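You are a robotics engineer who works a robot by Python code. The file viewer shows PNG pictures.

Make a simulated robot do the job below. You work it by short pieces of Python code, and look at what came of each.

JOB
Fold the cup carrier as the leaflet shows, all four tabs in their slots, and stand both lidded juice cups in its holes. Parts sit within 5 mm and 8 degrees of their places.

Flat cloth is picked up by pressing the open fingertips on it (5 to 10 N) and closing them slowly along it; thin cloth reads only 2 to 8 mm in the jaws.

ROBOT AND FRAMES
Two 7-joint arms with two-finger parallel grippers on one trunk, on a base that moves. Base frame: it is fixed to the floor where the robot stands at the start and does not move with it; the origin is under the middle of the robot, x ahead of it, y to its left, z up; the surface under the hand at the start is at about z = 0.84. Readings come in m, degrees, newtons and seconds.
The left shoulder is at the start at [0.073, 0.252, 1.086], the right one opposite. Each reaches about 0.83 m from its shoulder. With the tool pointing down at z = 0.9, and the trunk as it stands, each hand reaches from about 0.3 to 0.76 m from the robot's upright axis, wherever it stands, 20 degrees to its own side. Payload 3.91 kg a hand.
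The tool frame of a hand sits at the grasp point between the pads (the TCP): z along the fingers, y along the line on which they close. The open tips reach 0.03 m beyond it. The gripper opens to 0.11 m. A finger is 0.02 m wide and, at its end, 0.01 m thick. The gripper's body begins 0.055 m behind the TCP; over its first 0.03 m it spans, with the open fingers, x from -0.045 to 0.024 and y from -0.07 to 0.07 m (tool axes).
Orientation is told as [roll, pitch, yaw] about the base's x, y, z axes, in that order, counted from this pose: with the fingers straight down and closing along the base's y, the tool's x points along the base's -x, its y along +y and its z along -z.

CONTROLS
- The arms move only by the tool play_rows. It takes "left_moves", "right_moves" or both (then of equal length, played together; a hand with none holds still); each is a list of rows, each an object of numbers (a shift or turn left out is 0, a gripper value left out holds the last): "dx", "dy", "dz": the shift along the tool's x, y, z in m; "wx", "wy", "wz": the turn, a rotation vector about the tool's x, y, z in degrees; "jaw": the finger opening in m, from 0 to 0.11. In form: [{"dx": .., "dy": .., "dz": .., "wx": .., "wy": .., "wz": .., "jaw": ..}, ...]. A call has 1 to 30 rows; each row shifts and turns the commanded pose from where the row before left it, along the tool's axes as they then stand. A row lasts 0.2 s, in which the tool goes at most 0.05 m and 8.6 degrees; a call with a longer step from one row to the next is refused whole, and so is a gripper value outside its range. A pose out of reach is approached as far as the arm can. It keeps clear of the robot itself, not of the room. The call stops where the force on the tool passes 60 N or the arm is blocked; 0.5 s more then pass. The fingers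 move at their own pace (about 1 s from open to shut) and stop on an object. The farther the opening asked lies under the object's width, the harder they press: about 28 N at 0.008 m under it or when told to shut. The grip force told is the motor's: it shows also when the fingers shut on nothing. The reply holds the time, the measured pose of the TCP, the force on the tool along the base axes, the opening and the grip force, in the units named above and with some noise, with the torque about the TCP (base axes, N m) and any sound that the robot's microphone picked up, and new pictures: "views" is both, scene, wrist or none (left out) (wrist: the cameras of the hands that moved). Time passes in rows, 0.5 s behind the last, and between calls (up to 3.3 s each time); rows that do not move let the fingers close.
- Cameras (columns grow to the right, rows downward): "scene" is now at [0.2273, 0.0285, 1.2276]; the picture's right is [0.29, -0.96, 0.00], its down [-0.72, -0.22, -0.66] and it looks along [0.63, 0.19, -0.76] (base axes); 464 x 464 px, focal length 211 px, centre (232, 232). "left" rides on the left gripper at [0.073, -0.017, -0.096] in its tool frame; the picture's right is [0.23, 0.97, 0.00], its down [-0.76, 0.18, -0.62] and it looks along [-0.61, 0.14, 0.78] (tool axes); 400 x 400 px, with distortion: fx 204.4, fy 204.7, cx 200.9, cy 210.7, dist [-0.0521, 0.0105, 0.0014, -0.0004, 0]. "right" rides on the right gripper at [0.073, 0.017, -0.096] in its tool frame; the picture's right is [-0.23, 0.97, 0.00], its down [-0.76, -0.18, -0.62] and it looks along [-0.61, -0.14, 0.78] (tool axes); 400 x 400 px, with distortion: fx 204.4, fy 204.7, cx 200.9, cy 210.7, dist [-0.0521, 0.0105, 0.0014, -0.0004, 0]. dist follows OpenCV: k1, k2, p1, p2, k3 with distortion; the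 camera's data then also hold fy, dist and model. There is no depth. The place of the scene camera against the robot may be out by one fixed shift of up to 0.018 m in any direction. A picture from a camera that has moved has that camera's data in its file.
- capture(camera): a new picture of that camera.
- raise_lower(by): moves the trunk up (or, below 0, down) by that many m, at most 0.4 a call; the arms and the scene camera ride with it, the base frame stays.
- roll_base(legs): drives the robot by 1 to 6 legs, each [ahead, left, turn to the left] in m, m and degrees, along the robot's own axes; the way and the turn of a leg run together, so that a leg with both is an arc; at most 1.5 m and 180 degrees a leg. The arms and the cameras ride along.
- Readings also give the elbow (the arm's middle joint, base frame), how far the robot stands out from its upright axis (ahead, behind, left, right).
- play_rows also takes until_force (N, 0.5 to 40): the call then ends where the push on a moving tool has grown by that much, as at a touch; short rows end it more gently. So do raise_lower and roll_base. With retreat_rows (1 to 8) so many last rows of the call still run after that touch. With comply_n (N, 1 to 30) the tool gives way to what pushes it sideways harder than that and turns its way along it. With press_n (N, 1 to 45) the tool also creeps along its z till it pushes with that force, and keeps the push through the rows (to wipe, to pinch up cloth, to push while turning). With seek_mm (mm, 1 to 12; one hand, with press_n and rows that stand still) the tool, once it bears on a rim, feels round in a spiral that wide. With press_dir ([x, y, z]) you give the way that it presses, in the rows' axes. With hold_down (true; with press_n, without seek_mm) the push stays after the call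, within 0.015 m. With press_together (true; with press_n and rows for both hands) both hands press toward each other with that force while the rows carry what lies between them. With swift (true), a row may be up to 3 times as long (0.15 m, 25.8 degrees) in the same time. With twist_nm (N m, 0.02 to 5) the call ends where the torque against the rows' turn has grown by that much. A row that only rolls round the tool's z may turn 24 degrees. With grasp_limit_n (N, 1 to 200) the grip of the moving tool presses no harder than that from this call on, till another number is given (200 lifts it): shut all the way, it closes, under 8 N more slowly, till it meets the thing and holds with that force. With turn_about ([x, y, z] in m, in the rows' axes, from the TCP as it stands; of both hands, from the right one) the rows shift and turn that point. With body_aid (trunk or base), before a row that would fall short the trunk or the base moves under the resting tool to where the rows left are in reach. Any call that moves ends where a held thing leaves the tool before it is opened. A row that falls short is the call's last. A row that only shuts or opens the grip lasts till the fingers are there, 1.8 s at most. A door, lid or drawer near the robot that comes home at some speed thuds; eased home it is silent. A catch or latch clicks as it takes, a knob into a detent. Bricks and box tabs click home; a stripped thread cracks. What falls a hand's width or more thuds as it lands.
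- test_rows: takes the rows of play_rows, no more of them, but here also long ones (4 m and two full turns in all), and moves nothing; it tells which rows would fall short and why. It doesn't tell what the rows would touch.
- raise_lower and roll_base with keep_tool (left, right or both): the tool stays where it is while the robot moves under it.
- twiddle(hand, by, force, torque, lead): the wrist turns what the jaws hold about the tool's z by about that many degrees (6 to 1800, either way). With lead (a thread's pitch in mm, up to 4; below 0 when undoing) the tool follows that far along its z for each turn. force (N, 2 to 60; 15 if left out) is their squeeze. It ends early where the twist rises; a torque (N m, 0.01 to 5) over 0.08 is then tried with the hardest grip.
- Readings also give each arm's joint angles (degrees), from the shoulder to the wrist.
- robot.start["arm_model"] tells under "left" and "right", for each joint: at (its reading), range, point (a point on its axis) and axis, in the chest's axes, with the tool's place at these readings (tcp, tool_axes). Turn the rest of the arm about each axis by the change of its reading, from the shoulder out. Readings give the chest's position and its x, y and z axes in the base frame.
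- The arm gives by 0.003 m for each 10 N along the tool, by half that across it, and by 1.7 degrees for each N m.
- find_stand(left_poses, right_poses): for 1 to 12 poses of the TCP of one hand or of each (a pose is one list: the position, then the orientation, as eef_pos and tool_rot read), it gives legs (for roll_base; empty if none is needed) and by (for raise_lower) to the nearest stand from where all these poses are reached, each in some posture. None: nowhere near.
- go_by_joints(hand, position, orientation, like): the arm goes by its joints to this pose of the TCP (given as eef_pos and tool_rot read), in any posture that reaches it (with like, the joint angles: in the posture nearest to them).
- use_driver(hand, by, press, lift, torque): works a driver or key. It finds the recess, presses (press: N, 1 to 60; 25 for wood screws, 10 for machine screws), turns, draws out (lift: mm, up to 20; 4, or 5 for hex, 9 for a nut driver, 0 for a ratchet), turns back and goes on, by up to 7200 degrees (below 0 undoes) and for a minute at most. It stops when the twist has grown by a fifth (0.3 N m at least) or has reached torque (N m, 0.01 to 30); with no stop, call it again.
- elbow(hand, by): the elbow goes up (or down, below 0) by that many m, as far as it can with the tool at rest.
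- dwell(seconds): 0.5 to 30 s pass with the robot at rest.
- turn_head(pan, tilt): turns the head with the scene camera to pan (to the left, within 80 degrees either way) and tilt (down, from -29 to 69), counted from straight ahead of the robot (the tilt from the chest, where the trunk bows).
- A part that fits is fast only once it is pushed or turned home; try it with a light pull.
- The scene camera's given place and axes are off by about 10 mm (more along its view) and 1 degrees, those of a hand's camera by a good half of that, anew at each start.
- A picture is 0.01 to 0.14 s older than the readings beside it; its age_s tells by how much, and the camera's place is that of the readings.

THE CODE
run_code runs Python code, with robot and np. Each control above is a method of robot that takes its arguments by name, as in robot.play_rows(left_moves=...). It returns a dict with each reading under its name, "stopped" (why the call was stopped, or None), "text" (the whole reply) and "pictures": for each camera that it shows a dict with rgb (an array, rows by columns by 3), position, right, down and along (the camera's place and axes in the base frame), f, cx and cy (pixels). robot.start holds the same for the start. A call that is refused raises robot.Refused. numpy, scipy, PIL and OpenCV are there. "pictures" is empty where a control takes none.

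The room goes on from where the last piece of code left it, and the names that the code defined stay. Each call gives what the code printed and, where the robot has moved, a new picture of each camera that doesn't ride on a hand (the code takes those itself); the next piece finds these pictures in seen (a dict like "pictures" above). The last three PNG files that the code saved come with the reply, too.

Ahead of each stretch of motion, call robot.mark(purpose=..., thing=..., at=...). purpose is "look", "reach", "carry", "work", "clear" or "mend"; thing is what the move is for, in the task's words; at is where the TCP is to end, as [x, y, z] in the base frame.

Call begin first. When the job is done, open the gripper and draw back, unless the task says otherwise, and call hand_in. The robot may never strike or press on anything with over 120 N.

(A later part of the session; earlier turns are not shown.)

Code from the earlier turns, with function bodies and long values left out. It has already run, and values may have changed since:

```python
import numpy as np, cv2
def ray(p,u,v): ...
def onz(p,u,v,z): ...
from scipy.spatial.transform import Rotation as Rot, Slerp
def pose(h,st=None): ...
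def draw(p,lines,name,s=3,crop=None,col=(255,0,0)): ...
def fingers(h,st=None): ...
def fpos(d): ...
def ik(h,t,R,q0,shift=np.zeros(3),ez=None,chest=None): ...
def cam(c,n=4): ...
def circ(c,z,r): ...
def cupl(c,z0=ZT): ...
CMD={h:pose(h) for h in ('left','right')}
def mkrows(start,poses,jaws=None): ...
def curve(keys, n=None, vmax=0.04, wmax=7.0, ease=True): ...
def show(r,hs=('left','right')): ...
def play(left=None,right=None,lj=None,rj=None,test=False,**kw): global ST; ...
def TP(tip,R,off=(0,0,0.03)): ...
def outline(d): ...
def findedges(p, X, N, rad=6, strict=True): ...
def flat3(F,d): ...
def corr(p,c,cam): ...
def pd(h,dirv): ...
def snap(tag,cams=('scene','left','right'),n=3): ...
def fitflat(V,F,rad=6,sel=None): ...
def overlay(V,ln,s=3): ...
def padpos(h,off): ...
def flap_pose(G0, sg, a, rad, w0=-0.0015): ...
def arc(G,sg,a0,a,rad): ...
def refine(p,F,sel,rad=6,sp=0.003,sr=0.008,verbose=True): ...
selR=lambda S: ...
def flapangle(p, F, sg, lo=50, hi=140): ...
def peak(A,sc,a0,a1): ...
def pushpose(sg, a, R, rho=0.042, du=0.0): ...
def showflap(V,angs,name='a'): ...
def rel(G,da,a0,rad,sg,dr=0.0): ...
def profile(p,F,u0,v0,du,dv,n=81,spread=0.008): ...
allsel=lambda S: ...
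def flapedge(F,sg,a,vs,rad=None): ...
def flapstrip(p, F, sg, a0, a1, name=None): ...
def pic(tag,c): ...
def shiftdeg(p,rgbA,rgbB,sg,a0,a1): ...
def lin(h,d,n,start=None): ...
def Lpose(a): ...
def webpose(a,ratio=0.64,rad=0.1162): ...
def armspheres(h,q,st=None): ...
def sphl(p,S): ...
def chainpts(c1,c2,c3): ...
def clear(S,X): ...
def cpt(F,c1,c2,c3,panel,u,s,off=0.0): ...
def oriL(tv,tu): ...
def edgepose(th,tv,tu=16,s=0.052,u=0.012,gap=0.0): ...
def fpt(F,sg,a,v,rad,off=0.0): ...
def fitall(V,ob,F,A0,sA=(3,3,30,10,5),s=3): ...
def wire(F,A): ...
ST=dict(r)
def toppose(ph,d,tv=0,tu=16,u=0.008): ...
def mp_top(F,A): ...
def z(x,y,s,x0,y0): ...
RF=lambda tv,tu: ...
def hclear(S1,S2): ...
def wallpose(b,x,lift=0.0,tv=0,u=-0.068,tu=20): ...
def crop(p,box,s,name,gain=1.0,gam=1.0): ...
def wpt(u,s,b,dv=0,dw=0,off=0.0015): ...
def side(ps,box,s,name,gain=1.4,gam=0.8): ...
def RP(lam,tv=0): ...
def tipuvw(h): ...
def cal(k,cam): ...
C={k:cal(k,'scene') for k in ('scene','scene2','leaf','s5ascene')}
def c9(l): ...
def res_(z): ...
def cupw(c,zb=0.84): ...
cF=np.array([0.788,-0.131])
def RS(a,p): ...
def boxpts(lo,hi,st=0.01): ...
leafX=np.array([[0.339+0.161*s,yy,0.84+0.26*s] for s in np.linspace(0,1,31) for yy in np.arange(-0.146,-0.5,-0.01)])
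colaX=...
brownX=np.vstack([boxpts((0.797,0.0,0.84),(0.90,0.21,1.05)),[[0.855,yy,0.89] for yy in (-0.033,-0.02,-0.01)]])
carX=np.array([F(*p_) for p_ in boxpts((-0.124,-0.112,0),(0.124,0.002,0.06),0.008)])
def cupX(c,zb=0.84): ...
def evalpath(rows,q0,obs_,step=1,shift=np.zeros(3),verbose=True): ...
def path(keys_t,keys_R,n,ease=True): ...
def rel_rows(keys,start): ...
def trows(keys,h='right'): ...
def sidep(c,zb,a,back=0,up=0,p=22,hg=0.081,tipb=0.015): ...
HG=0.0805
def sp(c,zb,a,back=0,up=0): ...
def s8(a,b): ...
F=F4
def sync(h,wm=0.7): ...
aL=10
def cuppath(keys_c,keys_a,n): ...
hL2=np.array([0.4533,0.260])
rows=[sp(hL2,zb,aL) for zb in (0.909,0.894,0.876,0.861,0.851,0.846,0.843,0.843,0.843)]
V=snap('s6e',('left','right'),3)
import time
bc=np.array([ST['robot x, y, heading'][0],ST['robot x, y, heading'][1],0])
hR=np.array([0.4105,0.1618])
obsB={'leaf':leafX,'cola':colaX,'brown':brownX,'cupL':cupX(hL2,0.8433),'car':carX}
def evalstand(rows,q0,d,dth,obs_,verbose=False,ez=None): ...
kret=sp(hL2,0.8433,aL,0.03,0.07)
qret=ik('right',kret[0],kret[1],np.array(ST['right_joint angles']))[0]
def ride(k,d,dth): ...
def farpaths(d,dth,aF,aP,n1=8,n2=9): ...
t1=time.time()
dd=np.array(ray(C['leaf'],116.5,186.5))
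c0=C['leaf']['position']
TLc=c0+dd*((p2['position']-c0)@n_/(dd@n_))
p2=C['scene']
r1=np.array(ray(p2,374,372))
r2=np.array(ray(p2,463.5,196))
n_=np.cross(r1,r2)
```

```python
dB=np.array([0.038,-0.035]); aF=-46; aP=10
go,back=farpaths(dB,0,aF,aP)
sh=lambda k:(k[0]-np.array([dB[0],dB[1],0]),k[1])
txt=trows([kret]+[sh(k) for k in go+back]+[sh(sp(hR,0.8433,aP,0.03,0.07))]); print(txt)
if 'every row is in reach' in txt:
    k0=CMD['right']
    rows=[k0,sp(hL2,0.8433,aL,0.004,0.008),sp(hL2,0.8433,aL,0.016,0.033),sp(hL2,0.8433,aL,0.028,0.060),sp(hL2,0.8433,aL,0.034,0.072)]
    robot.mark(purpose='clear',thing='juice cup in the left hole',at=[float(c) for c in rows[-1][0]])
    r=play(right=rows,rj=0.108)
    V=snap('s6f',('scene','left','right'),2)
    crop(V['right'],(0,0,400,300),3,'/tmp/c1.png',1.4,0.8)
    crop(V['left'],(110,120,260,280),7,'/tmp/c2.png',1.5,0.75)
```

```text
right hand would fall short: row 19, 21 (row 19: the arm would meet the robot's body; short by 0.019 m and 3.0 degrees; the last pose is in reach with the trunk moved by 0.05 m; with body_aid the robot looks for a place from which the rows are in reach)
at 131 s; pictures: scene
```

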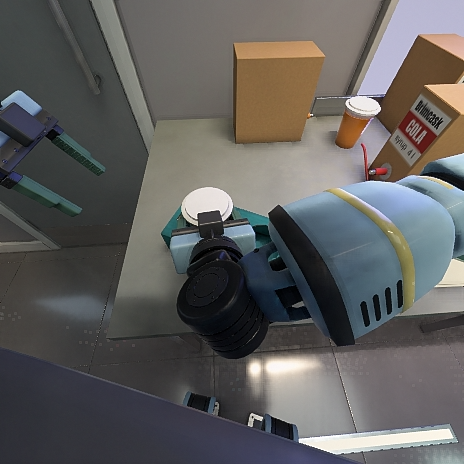

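```python
for dB in (np.array([0.038,-0.035]),np.array([0.035,-0.01]),np.array([0.028,-0.035])):
    for aP in (20,30,45,60,70):
        go,back=farpaths(dB,0,aF,aP)
        sh=lambda k:(k[0]-np.array([dB[0],dB[1],0]),k[1])
        print(dB,aP,trows([kret]+[sh(k) for k in go+back]+[sh(sp(hR,0.8433,aP,0.02,0.07))])[:170])
```

```text
[ 0.038 -0.035] 20 right hand would fall short: row 21 (row 21: joint 4 at its end (1 is at the shoulder); short by 0.05 m and 0.0 degrees; the last pose is in reach with the trunk moved by
[ 0.038 -0.035] 30 right hand would fall short: row 19, 20, 21 (row 19: joint 4 at its end (1 is at the shoulder); short by 0.016 m and 4.0 degrees; the last pose is in reach with the trunk
[ 0.038 -0.035] 45 right hand would fall short: row 21 (row 21: joint 4 at its end (1 is at the shoulder); short by 0.037 m and 0.0 degrees; the last pose is in reach with the trunk moved b
[ 0.038 -0.035] 60 every row is in reach
[ 0.038 -0.035] 70 every row is in reach
[ 0.035 -0.01 ] 20 right hand would fall short: row 19, 20, 21 (row 19: joint 4 at its end (1 is at the shoulder); short by 0.026 m and 5.0 degrees; the last pose is in reach with the trunk
[ 0.035 -0.01 ] 30 right hand would fall short: row 18, 19, 20, 21 (row 18: joint 4 at its end (1 is at the shoulder); short by 0.009 m and 2.0 degrees; the last pose is in reach with the t
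[ 0.035 -0.01 ] 45 right hand would fall short: row 21 (row 21: joint 4 at its end (1 is at the shoulder); short by 0.049 m and 0.0 degrees; the last pose is in reach with the trunk moved b
[ 0.035 -0.01 ] 60 every row is in reach
[ 0.035 -0.01 ] 70 every row is in reach
[ 0.028 -0.035] 20 right hand would fall short: row 21 (row 21: joint 4 at its end (1 is at the shoulder); short by 0.033 m and 0.0 degrees; the last pose is in reach with the trunk moved b
[ 0.028 -0.035] 30 right hand would fall short: row 20, 21 (row 20: joint 4, 5 at its end (1 is at the shoulder); short by 0.028 m and 0.0 degrees; the last pose is in reach with the trunk 
[ 0.028 -0.035] 45 right hand would fall short: row 21 (row 21: joint 4 at its end (1 is at the shoulder); short by 0.013 m and 0.0 degrees; the last pose is in reach with the trunk moved b
[ 0.028 -0.035] 60 every row is in reach
[ 0.028 -0.035] 70 every row is in reach
at 131 s; pictures: scene
```

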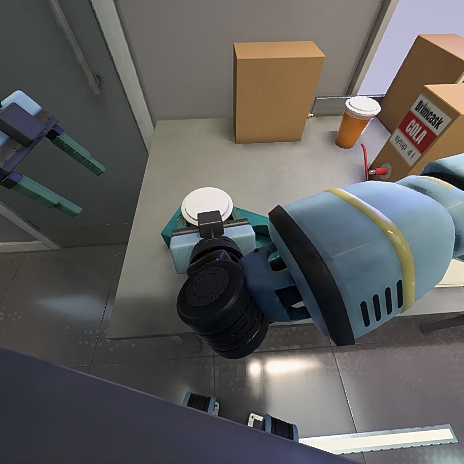

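```python
dB=np.array([0.038,-0.025]); aP=60
k0=CMD['right']
rows=[k0,sp(hL2,0.8433,aL,0.004,0.008),sp(hL2,0.8433,aL,0.016,0.033),sp(hL2,0.8433,aL,0.028,0.060),sp(hL2,0.8433,aL,0.034,0.072)]
print(play(right=rows,rj=0.108,test=True)['text'])
robot.mark(purpose='clear',thing='juice cup in the left hole',at=[float(c) for c in rows[-1][0]])
r=play(right=rows,rj=0.108)
V=snap('s6f',('scene','left','right'),2)
crop(V['right'],(0,0,400,300),3,'/tmp/c1.png',1.4,0.8)
crop(V['left'],(110,120,260,280),7,'/tmp/c2.png',1.5,0.75)
```

```text
every row is in reach
every row is in reach
t 133.2 stopped: None
  left tip uvw [ 230.6 -118.1  132.1] tcp [0.4691 0.4606 1.0014] [0.4, -30.1, -95.1] F [-0.8, 0.4, -0.7] T [0.0, 0.02, 0.0] jaw 0.0803 0.0 elb [0.27 0.77 1.09] cmd-err [-0.9  0.6  1.4]
  right tip uvw [ 42.2 -73.8 144.4] tcp [0.4046 0.2511 1.0009] [-0.4, -63.9, 10.2] F [-0.4, -0.5, 0.1] T [0.01, 0.01, -0.02] jaw 0.1083 0.0 elb [ 0.32 -0.06  1.16] cmd-err [-1.1 -0.5 -1.9]
  >> right joints allow a turn about the tool's z of: [270.0, -70.0]
at 133 s; pictures: scene, c1.png, c2.png
```

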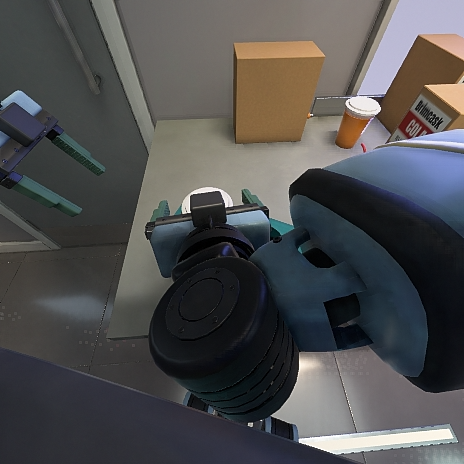

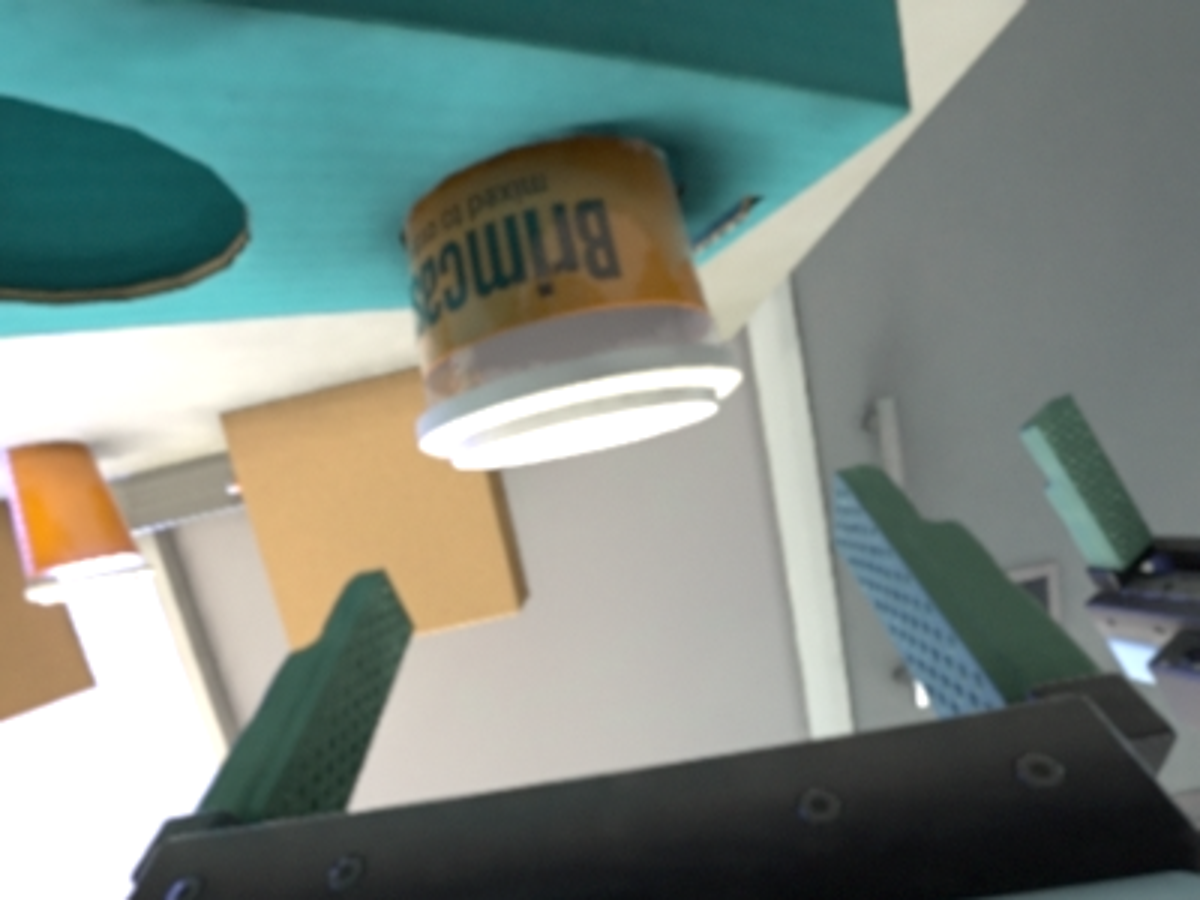

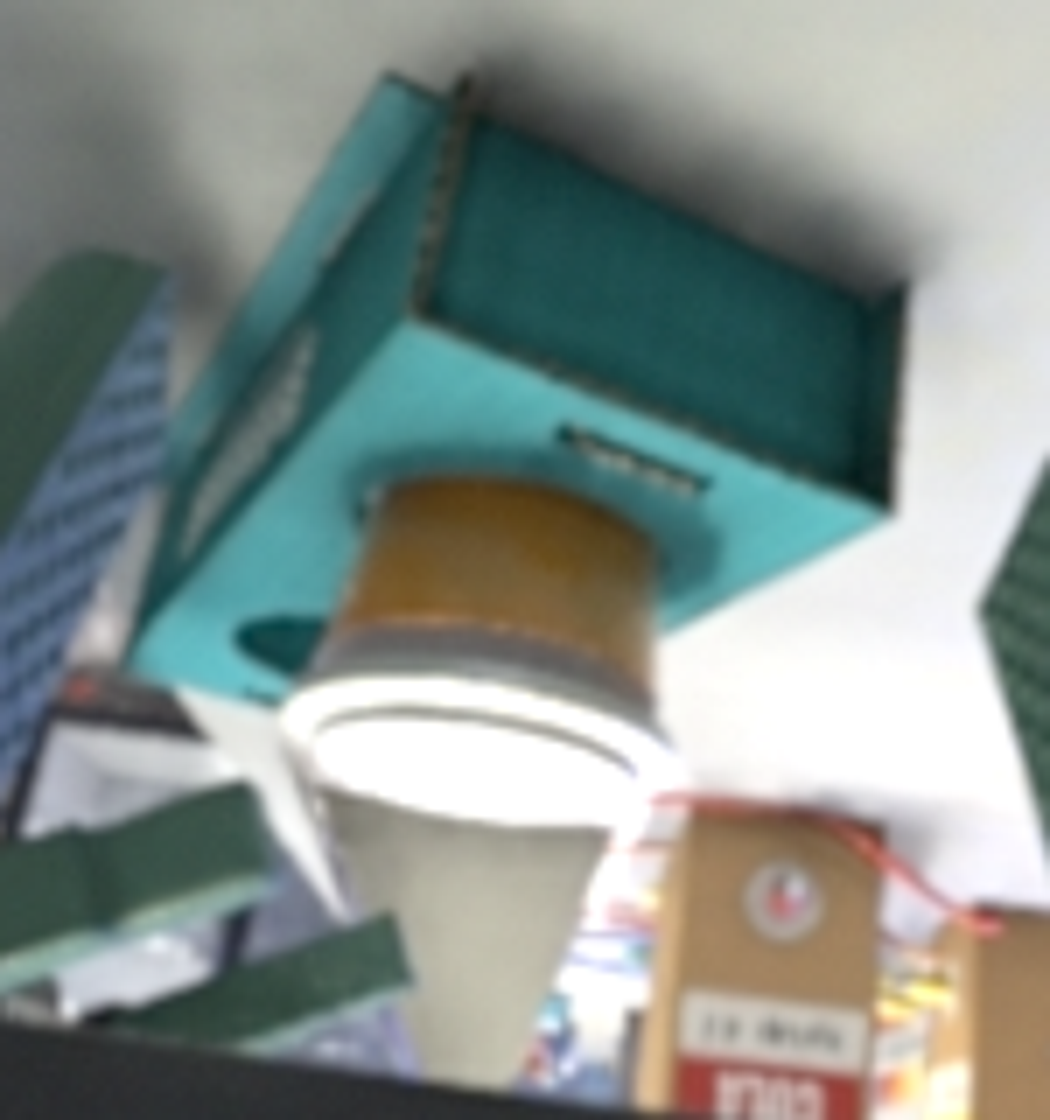

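```python
ps=cal('s6bscene','scene')
for px in ((195,392),(218,402),(258,414),(280,418),(298,428)): print(np.round(onz(ps,px[0],px[1],0.08),3),end=' ')
print('leg foot',np.round(onz(ps,198,349,0.0),3))
hd=np.radians(ST['robot x, y, heading'][2])
leg=[float(dB@[np.cos(hd),np.sin(hd)]),float(dB@[-np.sin(hd),np.cos(hd)]),0.0]; print(leg)
crop(cal('s6bleft','left'),(0,0,400,200),3,'/tmp/c1.png',1.8,0.7)
```

```text
[0.151 0.385 0.08 ] [0.115 0.285 0.08 ] [0.073 0.118 0.08 ] [0.058 0.029 0.08 ] [ 0.026 -0.039  0.08 ] leg foot [0.322 0.394 0.   ]
[0.04312543271536422, -0.014463645913551445, 0.0]
at 133 s; pictures: c1.png
```

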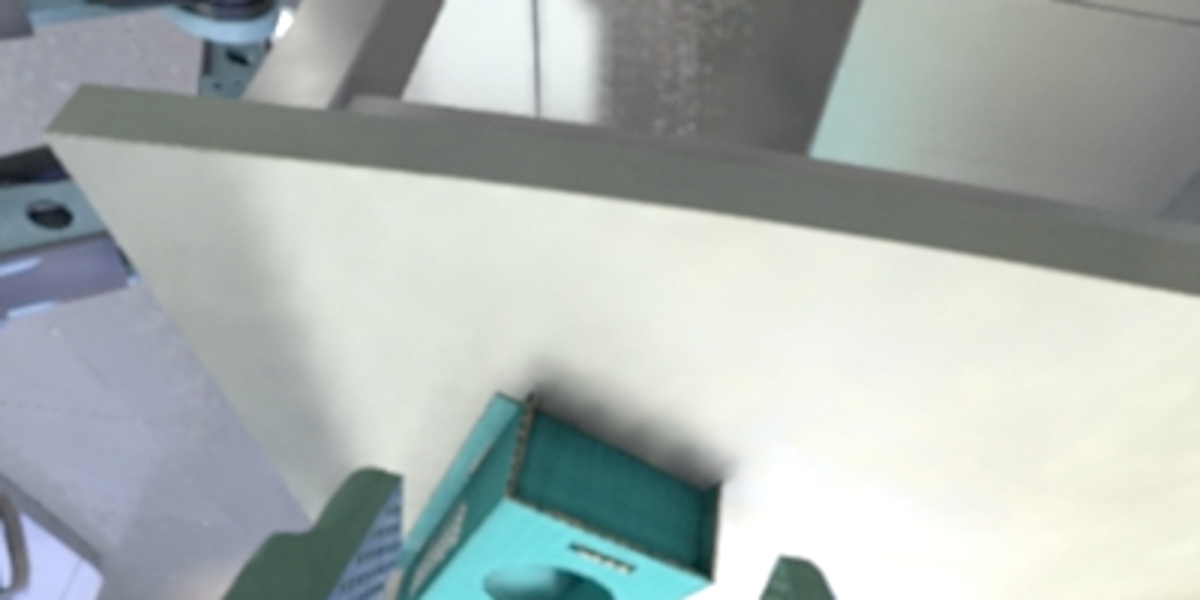

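```python
kF=sp(cF,0.84,aF)
robot.mark(purpose='reach',thing='far juice cup',at=[float(c) for c in kF[0]])
r=robot.roll_base(legs=[leg])
ST.clear(); ST.update({k:v for k,v in r.items() if k!='pictures'})
print(r['stopped'],ST['robot x, y, heading'],ST['chest position'],ST['right_eef_pos'],ST['right_tool_rot'],ST['right_joint angles'])
CMD['right']=pose('right'); CMD['left']=pose('left')
bc=np.array([ST['robot x, y, heading'][0],ST['robot x, y, heading'][1],0])
k0=CMD['right']; kp=sp(cF,0.84,aF,0.062,0.022); km=sp(cF,0.84,aF,0.17,0.055)
go=path([k0[0],np.array([0.49,0.135,1.003]),km[0],kp[0]],[(0,k0[1]),(0.1,k0[1]),(0.8,kp[1]),(1,kp[1])],13)
q,w1,e1,Q1=evalstand(go+[kF],ST['right_joint angles'],(0,0),0,obsB,True)
print(play(right=go,test=True)['text']); print(trows(go+[kF]))
```

```text
None [0.0294, 0.2145, -15.0] [0.0846, 0.197, 1.1003] [0.4446, 0.2269, 1.0008] [-0.3, -63.9, 10.0] [134.0, -2.7, -98.8, 126.1, -146.0, 93.9, -70.9]
0 [0.452 0.209 1.001] [ 134.    0.  -99.  127. -147.   92.  -72.] e 0.0 elb [ 0.36 -0.11  1.16] {'cupL': (59, 12)}
1 [0.466 0.175 1.002] [ 134.    6. -100.  129. -147.   90.  -73.] e 0.0 elb [ 0.35 -0.14  1.17] {'car': (54, 16)}
2 [0.484 0.143 1.003] [ 134.    9. -101.  128. -146.   93.  -71.] e 0.0 elb [ 0.34 -0.16  1.16] {'car': (54, 16)}
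3 [0.507 0.115 1.003] [ 134.   11. -102.  124. -145.   94.  -71.] e 0.0 elb [ 0.34 -0.17  1.16] {'car': (54, 16)}
4 [0.534 0.09  1.002] [ 134.   11. -102.  119. -144.   95.  -71.] e 0.0 elb [ 0.34 -0.17  1.16] {'car': (53, 16)}
5 [0.564 0.068 1.   ] [ 133.   11. -103.  112. -144.   96.  -71.] e 0.0 elb [ 0.34 -0.17  1.16] {'car': (51, 16)}
6 [0.595 0.047 0.996] [ 132.   10. -104.  104. -143.   96.  -72.] e 0.0 elb [ 0.35 -0.16  1.15] {'car': (57, 16)}
7 [0.626 0.027 0.991] [ 131.    7. -104.   94. -142.   95.  -72.] e 0.0 elb [ 0.35 -0.15  1.14] {}
8 [0.656 0.005 0.984] [ 129.    5. -105.   84. -142.   95.  -73.] e 0.0 elb [ 0.36 -0.14  1.13] {}
9 [ 0.683 -0.019  0.974] [ 127.    2. -105.   73. -142.   93.  -75.] e 0.0 elb [ 0.36 -0.12  1.12] {}
10 [ 0.707 -0.044  0.964] [ 125.    2. -106.   66. -143.   87.  -77.] e 0.0 elb [ 0.36 -0.12  1.11] {'leaf': (53, 6)}
11 [ 0.726 -0.065  0.954] [ 124.    2. -107.   60. -143.   82.  -79.] e 0.0 elb [ 0.36 -0.12  1.1 ] {'leaf': (45, 6)}
12 [ 0.735 -0.076  0.95 ] [ 123.    2. -107.   57. -144.   80.  -80.] e 0.0 elb [ 0.36 -0.12  1.1 ] {'leaf': (42, 6), 'brown': (56, 12)}
13 [ 0.778 -0.121  0.928] [ 118.   -4. -108.   33. -143.   65.  -89.] e 0.0 elb [ 0.37 -0.08  1.07] {'leaf': (42, 6), 'cola': (45, 13), 'brown': (38, 14)}
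every row is in reach
every row is in reach
every row is in reach
at 134 s; pictures: scene
```

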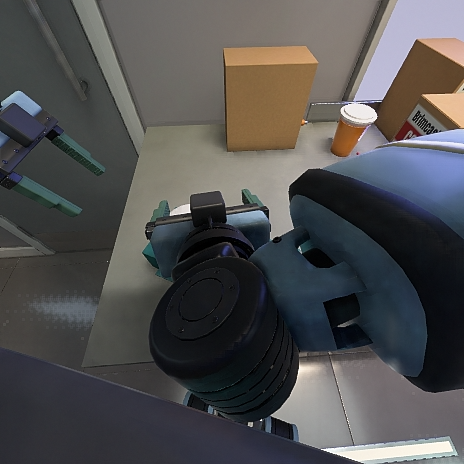

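```python
r=play(right=go,rj=0.108)
qn=np.array(ST['right_joint angles']); print(qn,ST['right_elbow'])
S_=armspheres('right',qn); print({n_:clear(S_,X_) for n_,X_ in obsB.items()})
V=snap('s6g',('scene','left','right'),3)
draw(V['right'],cupw(cF)+list(fingers('right')),'/tmp/o_r.png',3)
draw(V['scene'],wire(F,(90,90,90,90,91))+cupw(cF)+cupw(hL2,0.8433),'/tmp/o_s.png',3)
```

```text
t 137.4 stopped: None
  left tip uvw [223.6 -72.7 131. ] tcp [0.5077 0.4356 1.0003] [0.4, -30.1, -95.1] F [-0.2, -0.2, -0.2] T [0.01, 0.02, -0.04] jaw 0.0803 0.0 elb [0.3  0.74 1.09] cmd-err [-0.4  0.4  0.2]
  right tip uvw [-147.3  363.5   95.2] tcp [ 0.7335 -0.0772  0.9517] [0.4, -63.9, -46.3] F [0.3, 0.2, -0.9] T [0.01, 0.0, -0.03] jaw 0.1083 0.2 elb [ 0.36 -0.12  1.1 ] cmd-err [-1.4 -1.1  2.2]
  >> right joints allow a turn about the tool's z of: [260.0, -100.0]
[ 123.7    2.2 -108.    58.1 -142.9   79.6  -80. ] [0.3613, -0.1218, 1.0972]
{'leaf': (43, 6), 'cola': (64, 13), 'brown': (58, 12), 'cupL': (190, 0), 'car': (139, 2)}
at 137 s; pictures: scene, o_r.png, o_s.png
```

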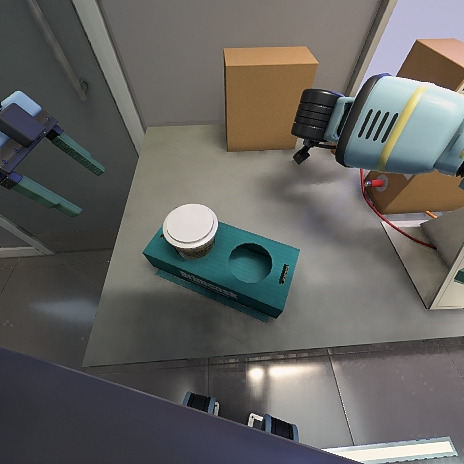

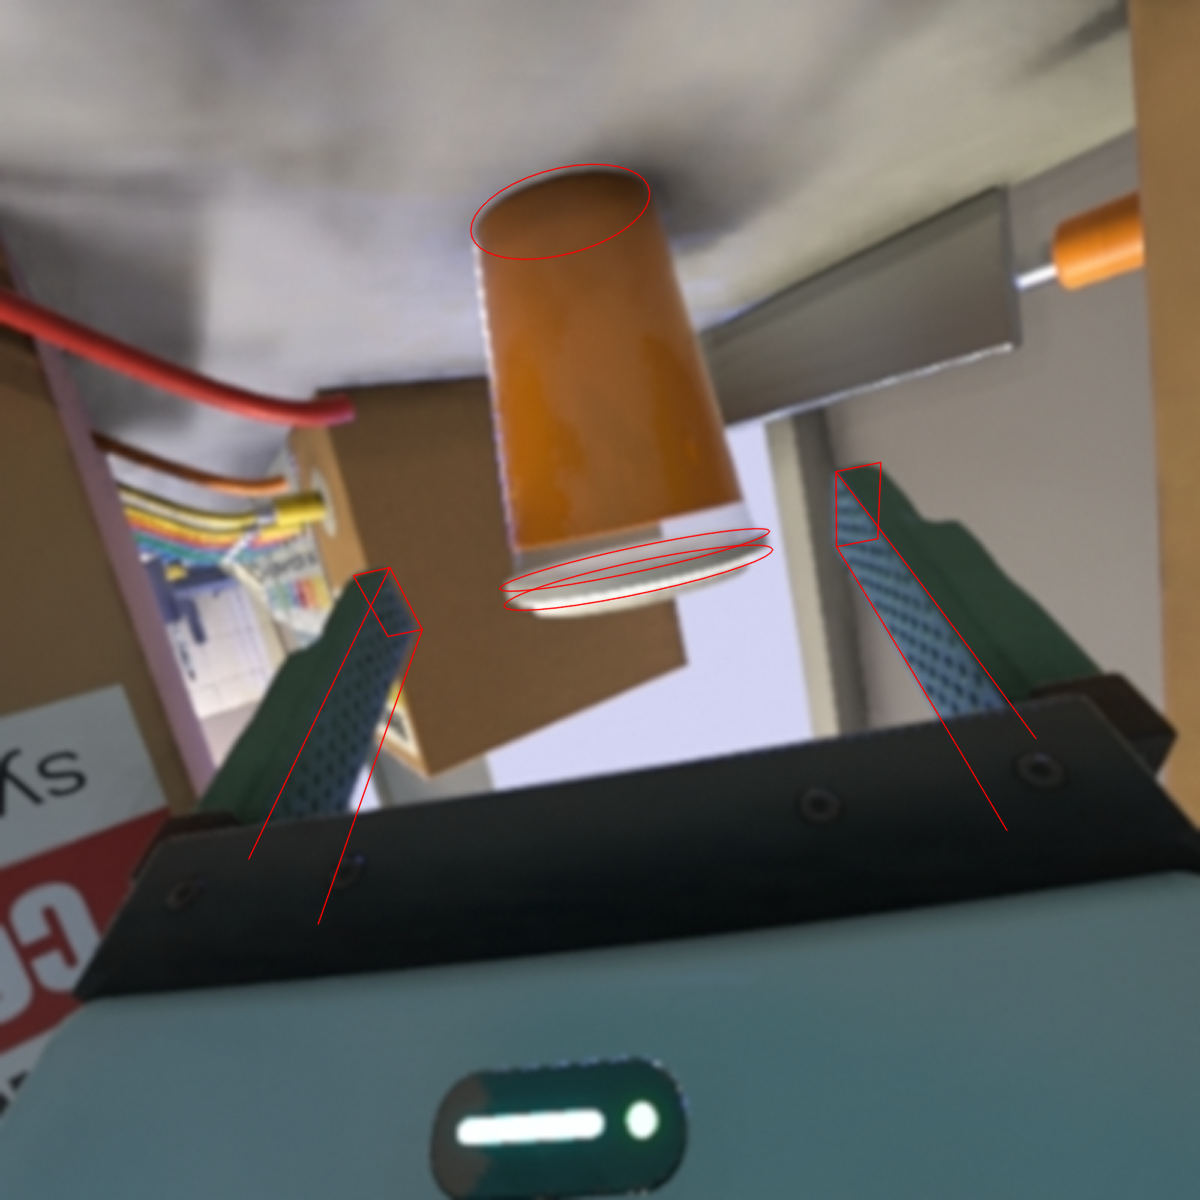

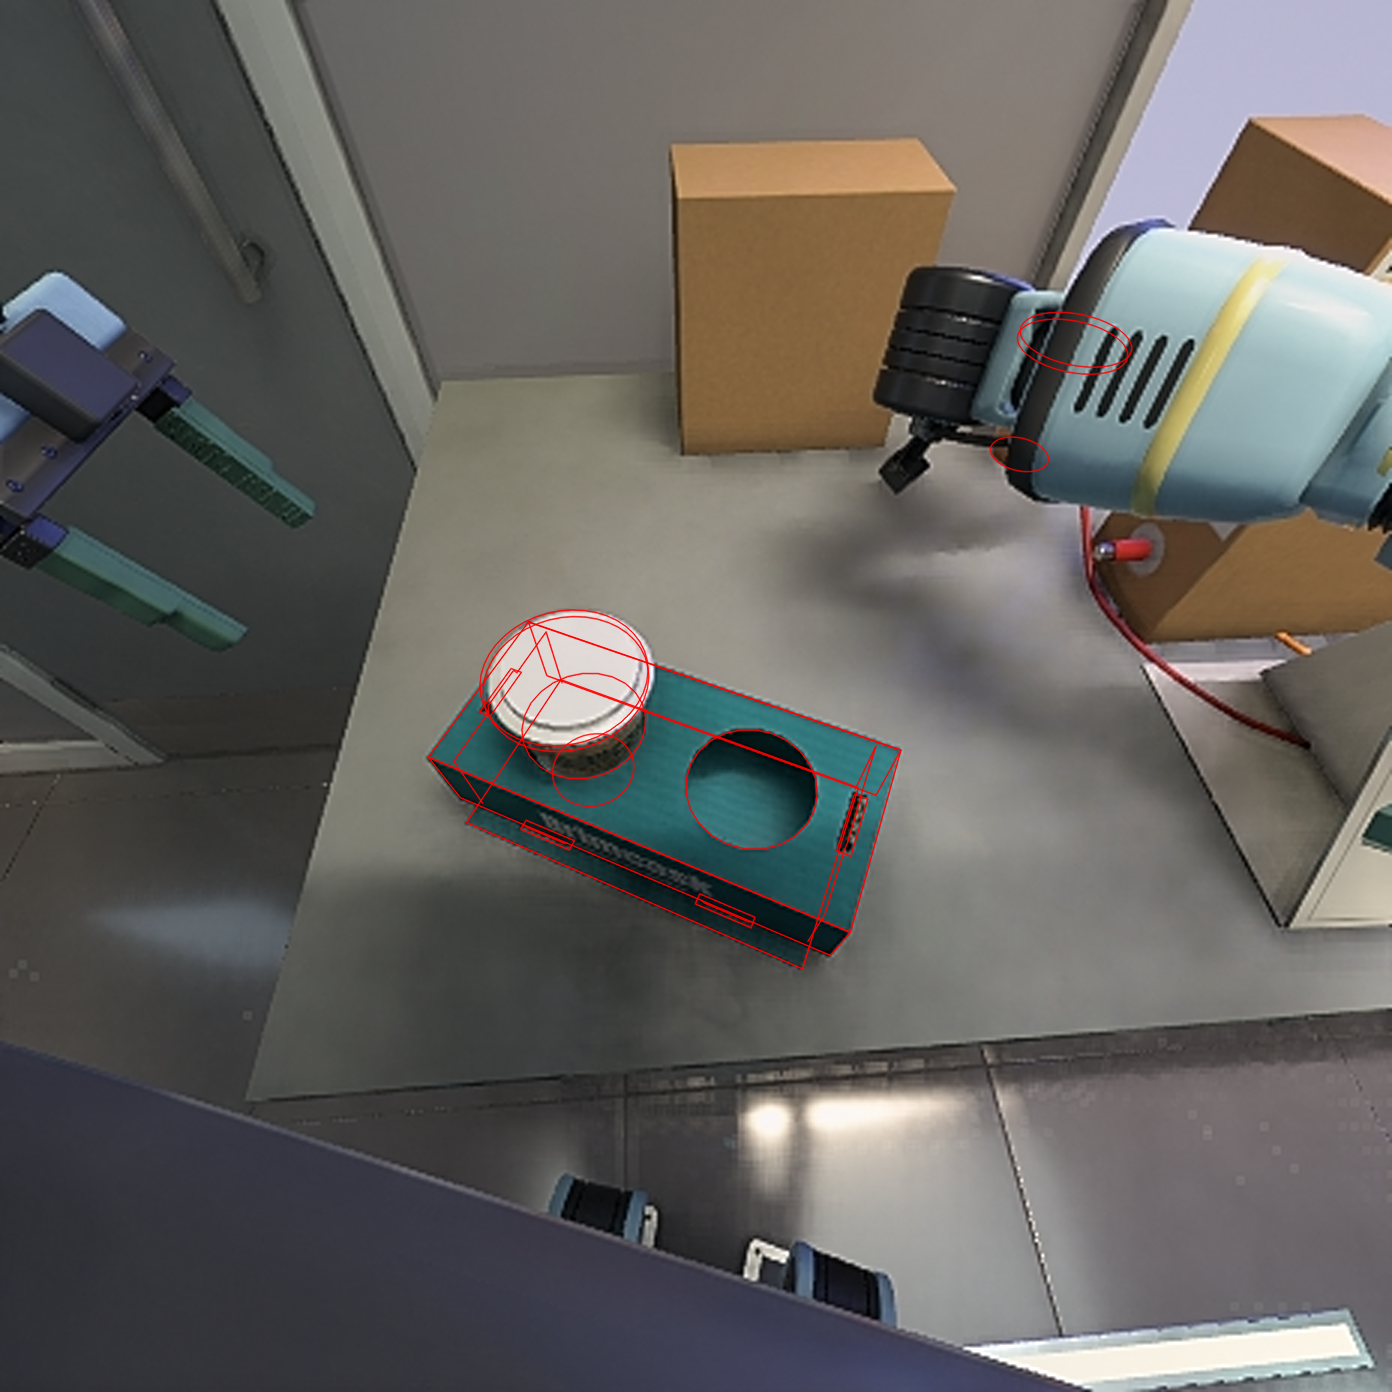

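```python
sync('right')
f_=np.array([np.cos(np.radians(aF)),np.sin(np.radians(aF))])
cF2=cF+f_*0.002
kg=sp(cF2,0.84,aF)
rows=[sp(cF2,0.84,aF,0.051,0.013),sp(cF2,0.84,aF,0.028,0.004),sp(cF2,0.84,aF,0.009,0.0005),kg]
print(play(right=rows,test=True)['text'])
r=play(right=rows+[kg],rj=[0.108,0.108,0.104,0.098,0.0],grasp_limit_n=12)
print(ST['right_joint angles'])
V=snap('s6h',('right',),2)
draw(V['right'],cupw(cF2),'/tmp/o_r.png',3)
hR=np.array([0.4103,0.1616])
back=[sp(cF2,0.84,aF,0.002,0.007)]+cuppath([(*(cF2-f_*0.002),0.847),(*(cF2-f_*0.03),0.885),(*(cF2-f_*0.16),0.918),(0.515,0.07,0.928),(0.43,0.135,0.927),(*hR,0.917)],[(0,aF),(0.26,aF),(0.97,aP),(1,aP)],21)
print(max(np.degrees((Rot.from_matrix(a[1]).inv()*Rot.from_matrix(b[1])).magnitude()) for a,b in zip(back,back[1:])))
q,w1,e1,Q1=evalstand(back+[sp(hR,0.8433,aP)],ST['right_joint angles'],(0,0),0,obsB,True)
print(trows(back+[sp(hR,0.8433,aP),sp(hR,0.8433,aP,0.03,0.07)]))
```

```text
every row is in reach
every row is in reach
t 140.3 stopped: None
  left tip uvw [223.7 -72.7 131. ] tcp [0.5077 0.4357 1.0003] [0.4, -30.1, -95.1] F [-0.2, -0.3, 0.0] T [0.03, -0.02, 0.0] jaw 0.0803 0.1 elb [0.3  0.74 1.09] cmd-err [-0.4  0.5  0.2]
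  right tip uvw [-169.1  423.8   70.2] tcp [ 0.7797 -0.1217  0.9266] [-0.3, -64.1, -45.8] F [-0.6, 0.3, 0.1] T [0.04, 0.0, -0.01] jaw 0.0767 10.9 elb [ 0.37 -0.07  1.07] cmd-err [ 0.3  0.4 -0.9]
  >> right joints allow a turn about the tool's z of: [260.0, -80.0]
[117.5, -6.0, -108.4, 29.4, -142.1, 63.3, -90.0]
8.011071963345207
0 [ 0.778 -0.121  0.935] [ 119.   -4. -108.   34. -142.   65.  -89.] e 0.0 elb [ 0.37 -0.08  1.07] {'leaf': (43, 6), 'cola': (45, 13), 'brown': (38, 14)}
1 [ 0.773 -0.116  0.946] [ 120.   -3. -108.   38. -142.   68.  -88.] e 0.0 elb [ 0.37 -0.09  1.08] {'leaf': (41, 6), 'cola': (45, 13), 'brown': (38, 12)}
2 [ 0.762 -0.105  0.967] [ 123.   -0. -108.   46. -141.   73.  -87.] e 0.0 elb [ 0.37 -0.11  1.1 ] {'leaf': (44, 6), 'cola': (47, 13), 'brown': (39, 12)}
3 [ 0.75  -0.091  0.983] [ 126.    1. -107.   52. -141.   77.  -85.] e 0.0 elb [ 0.36 -0.11  1.11] {'leaf': (47, 4), 'cola': (55, 13), 'brown': (44, 12)}
4 [ 0.735 -0.074  0.993] [ 127.    2. -106.   58. -140.   81.  -83.] e 0.0 elb [ 0.36 -0.12  1.12] {'leaf': (54, 4), 'brown': (56, 12)}
5 [ 0.718 -0.055  1.   ] [ 129.    2. -106.   64. -140.   85.  -81.] e 0.0 elb [ 0.36 -0.12  1.13] {}
6 [ 0.699 -0.035  1.003] [ 130.    4. -106.   72. -140.   88.  -79.] e 0.0 elb [ 0.36 -0.13  1.14] {}
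7 [ 0.677 -0.018  1.005] [ 131.    9. -105.   83. -141.   87.  -78.] e 0.0 elb [ 0.35 -0.16  1.15] {}
8 [ 0.655 -0.003  1.006] [ 133.   13. -105.   93. -143.   84.  -78.] e 0.0 elb [ 0.34 -0.18  1.15] {}
9 [0.633 0.01  1.007] [ 134.   16. -105.  101. -145.   81.  -79.] e 0.0 elb [ 0.33 -0.2   1.16] {}
10 [0.61  0.021 1.008] [ 135.   20. -105.  109. -146.   78.  -80.] e 0.0 elb [ 0.32 -0.22  1.16] {}
11 [0.587 0.03  1.009] [ 135.   24. -105.  116. -148.   74.  -82.] e 0.0 elb [ 0.31 -0.23  1.16] {}
12 [0.564 0.039 1.011] [ 136.   28. -106.  121. -149.   69.  -84.] e 0.0 elb [ 0.29 -0.25  1.16] {}
13 [0.541 0.048 1.012] [ 137.   31. -106.  126. -151.   64.  -87.] e 0.0 elb [ 0.28 -0.27  1.17] {}
14 [0.518 0.057 1.014] [ 137.   34. -106.  130. -151.   58.  -90.] e 0.0 elb [ 0.27 -0.28  1.17] {}
15 [0.495 0.068 1.016] [ 138.   37. -106.  134. -151.   51.  -93.] e 0.0 elb [ 0.25 -0.29  1.17] {}
16 [0.474 0.079 1.018] [ 139.   39. -107.  136. -150.   45.  -97.] e 0.0 elb [ 0.24 -0.3   1.17] {}
17 [0.454 0.093 1.019] [ 141.   40. -108.  137. -149.   37. -101.] e 0.0 elb [ 0.24 -0.3   1.17] {}
18 [0.435 0.109 1.018] [ 142.   40. -110.  138. -148.   31. -104.] e 0.0 elb [ 0.23 -0.3   1.18] {}
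19 [0.42  0.126 1.014] [ 143.   39. -111.  137. -147.   24. -107.] e 0.0 elb [ 0.24 -0.3   1.18] {}
20 [0.409 0.141 1.008] [ 142.   37. -112.  137. -148.   21. -108.] e 0.0 elb [ 0.25 -0.29  1.18] {}
21 [0.403 0.149 1.005] [ 140.   36. -110.  138. -149.   24. -107.] e 0.0 elb [ 0.25 -0.29  1.18] {}
22 [0.403 0.149 0.931] [ 124.   36. -111.  136. -163.   27. -109.] e 0.0 elb [ 0.27 -0.29  1.1 ] {'car': (33, 12)}
every row is in reach
at 140 s; pictures: scene, o_r.png
```

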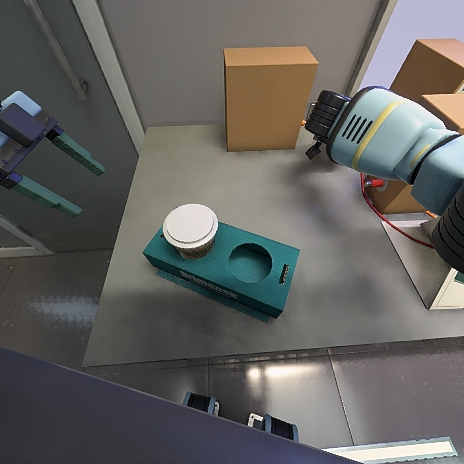

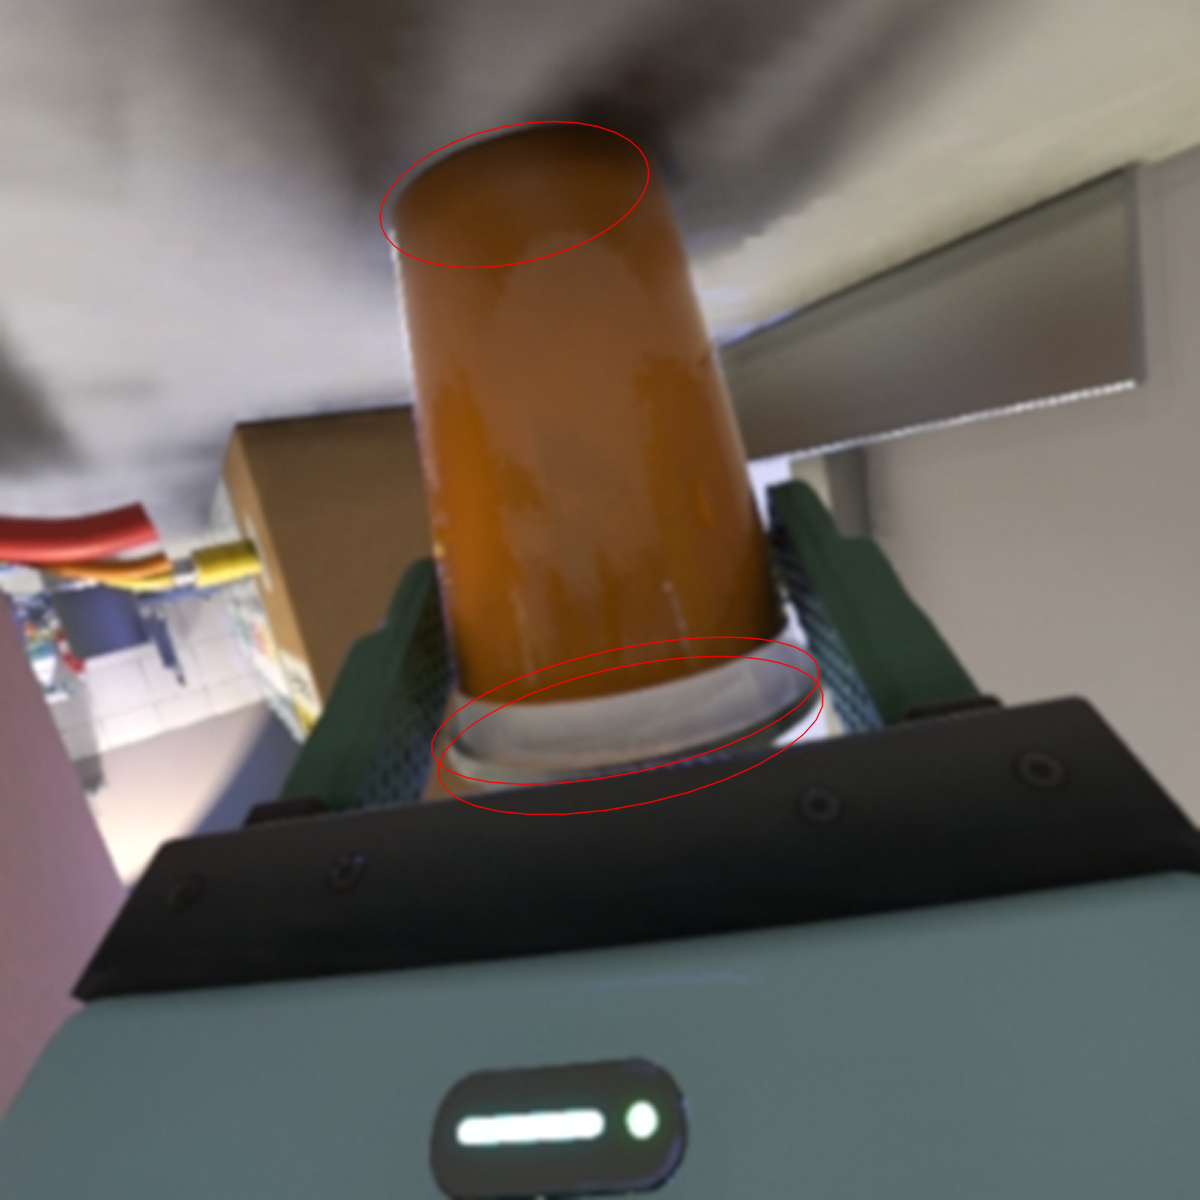

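```python
aP=65
back=[sp(cF2,0.84,aF,0.002,0.007)]+cuppath([(*(cF2-f_*0.002),0.847),(*(cF2-f_*0.03),0.885),(*(cF2-f_*0.16),0.918),(0.515,0.07,0.928),(0.43,0.135,0.927),(*hR,0.917)],[(0,aF),(0.23,aF),(0.98,aP),(1,aP)],21)
mx=max(np.degrees((Rot.from_matrix(a[1]).inv()*Rot.from_matrix(b[1])).magnitude()) for a,b in zip(back,back[1:]))
q,w1,e1,Q1=evalstand(back+[sp(hR,0.8433,aP)],ST['right_joint angles'],(0,0),0,obsB)
txt=trows(back+[sp(hR,0.8433,aP),sp(hR,0.8433,aP,0.03,0.07)]); print(mx,w1,q.round(0),txt)
if 'every row' in txt and mx<8.55 and min(w1.values())>25:
    robot.mark(purpose='carry',thing='far juice cup into the right hole',at=[float(c) for c in sp(hR,0.8433,aP)[0]])
    r=play(right=back,rj=0.0); print(ST['right_joint angles'])
    V=snap('s6i',('scene','left','right'),3)
    t,R=pose('right'); cc=t+R@np.array([0,0,0.016])-np.array([0,0,HG]); print(cc.round(4))
    Lw=wire(F,(90,90,90,90,91))+cupw(cc[:2],cc[2])
    draw(V['right'],Lw,'/tmp/o_r.png',3)
    draw(V['left'],Lw,'/tmp/o_l.png',7,crop=(80,110,240,280))
    draw(V['scene'],Lw,'/tmp/o_s.png',6,crop=(130,160,330,340))
```

```text
7.941541904795421 {'leaf': 41, 'cola': 45, 'brown': 38, 'cupL': 113, 'car': 34} [ 127.   36. -113.  133. -159.   19. -114.] every row is in reach
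t 145.1 stopped: None
  left tip uvw [223.6 -72.4 131. ] tcp [0.5079 0.4355 1.0003] [0.4, -30.1, -95.1] F [-0.9, 0.6, -0.1] T [0.0, -0.01, 0.01] jaw 0.0803 0.0 elb [0.3  0.74 1.09] cmd-err [-0.2  0.3  0.2]
  right tip uvw [-39.6 -53.7 148.1] tcp [0.4045 0.1484 1.0047] [-0.8, -63.8, 65.8] F [-1.0, -0.6, -3.6] T [-0.01, 0.02, 0.01] jaw 0.0767 10.8 elb [ 0.25 -0.29  1.18] cmd-err [ 0.3 -0.2  0.2]
  >> right joints allow a turn about the tool's z of: [360.0, -80.0]
[140.5, 36.6, -111.5, 135.3, -140.8, 16.2, -118.8]
[0.4106 0.1614 0.9171]
at 145 s; pictures: scene, o_r.png, o_l.png, o_s.png
```

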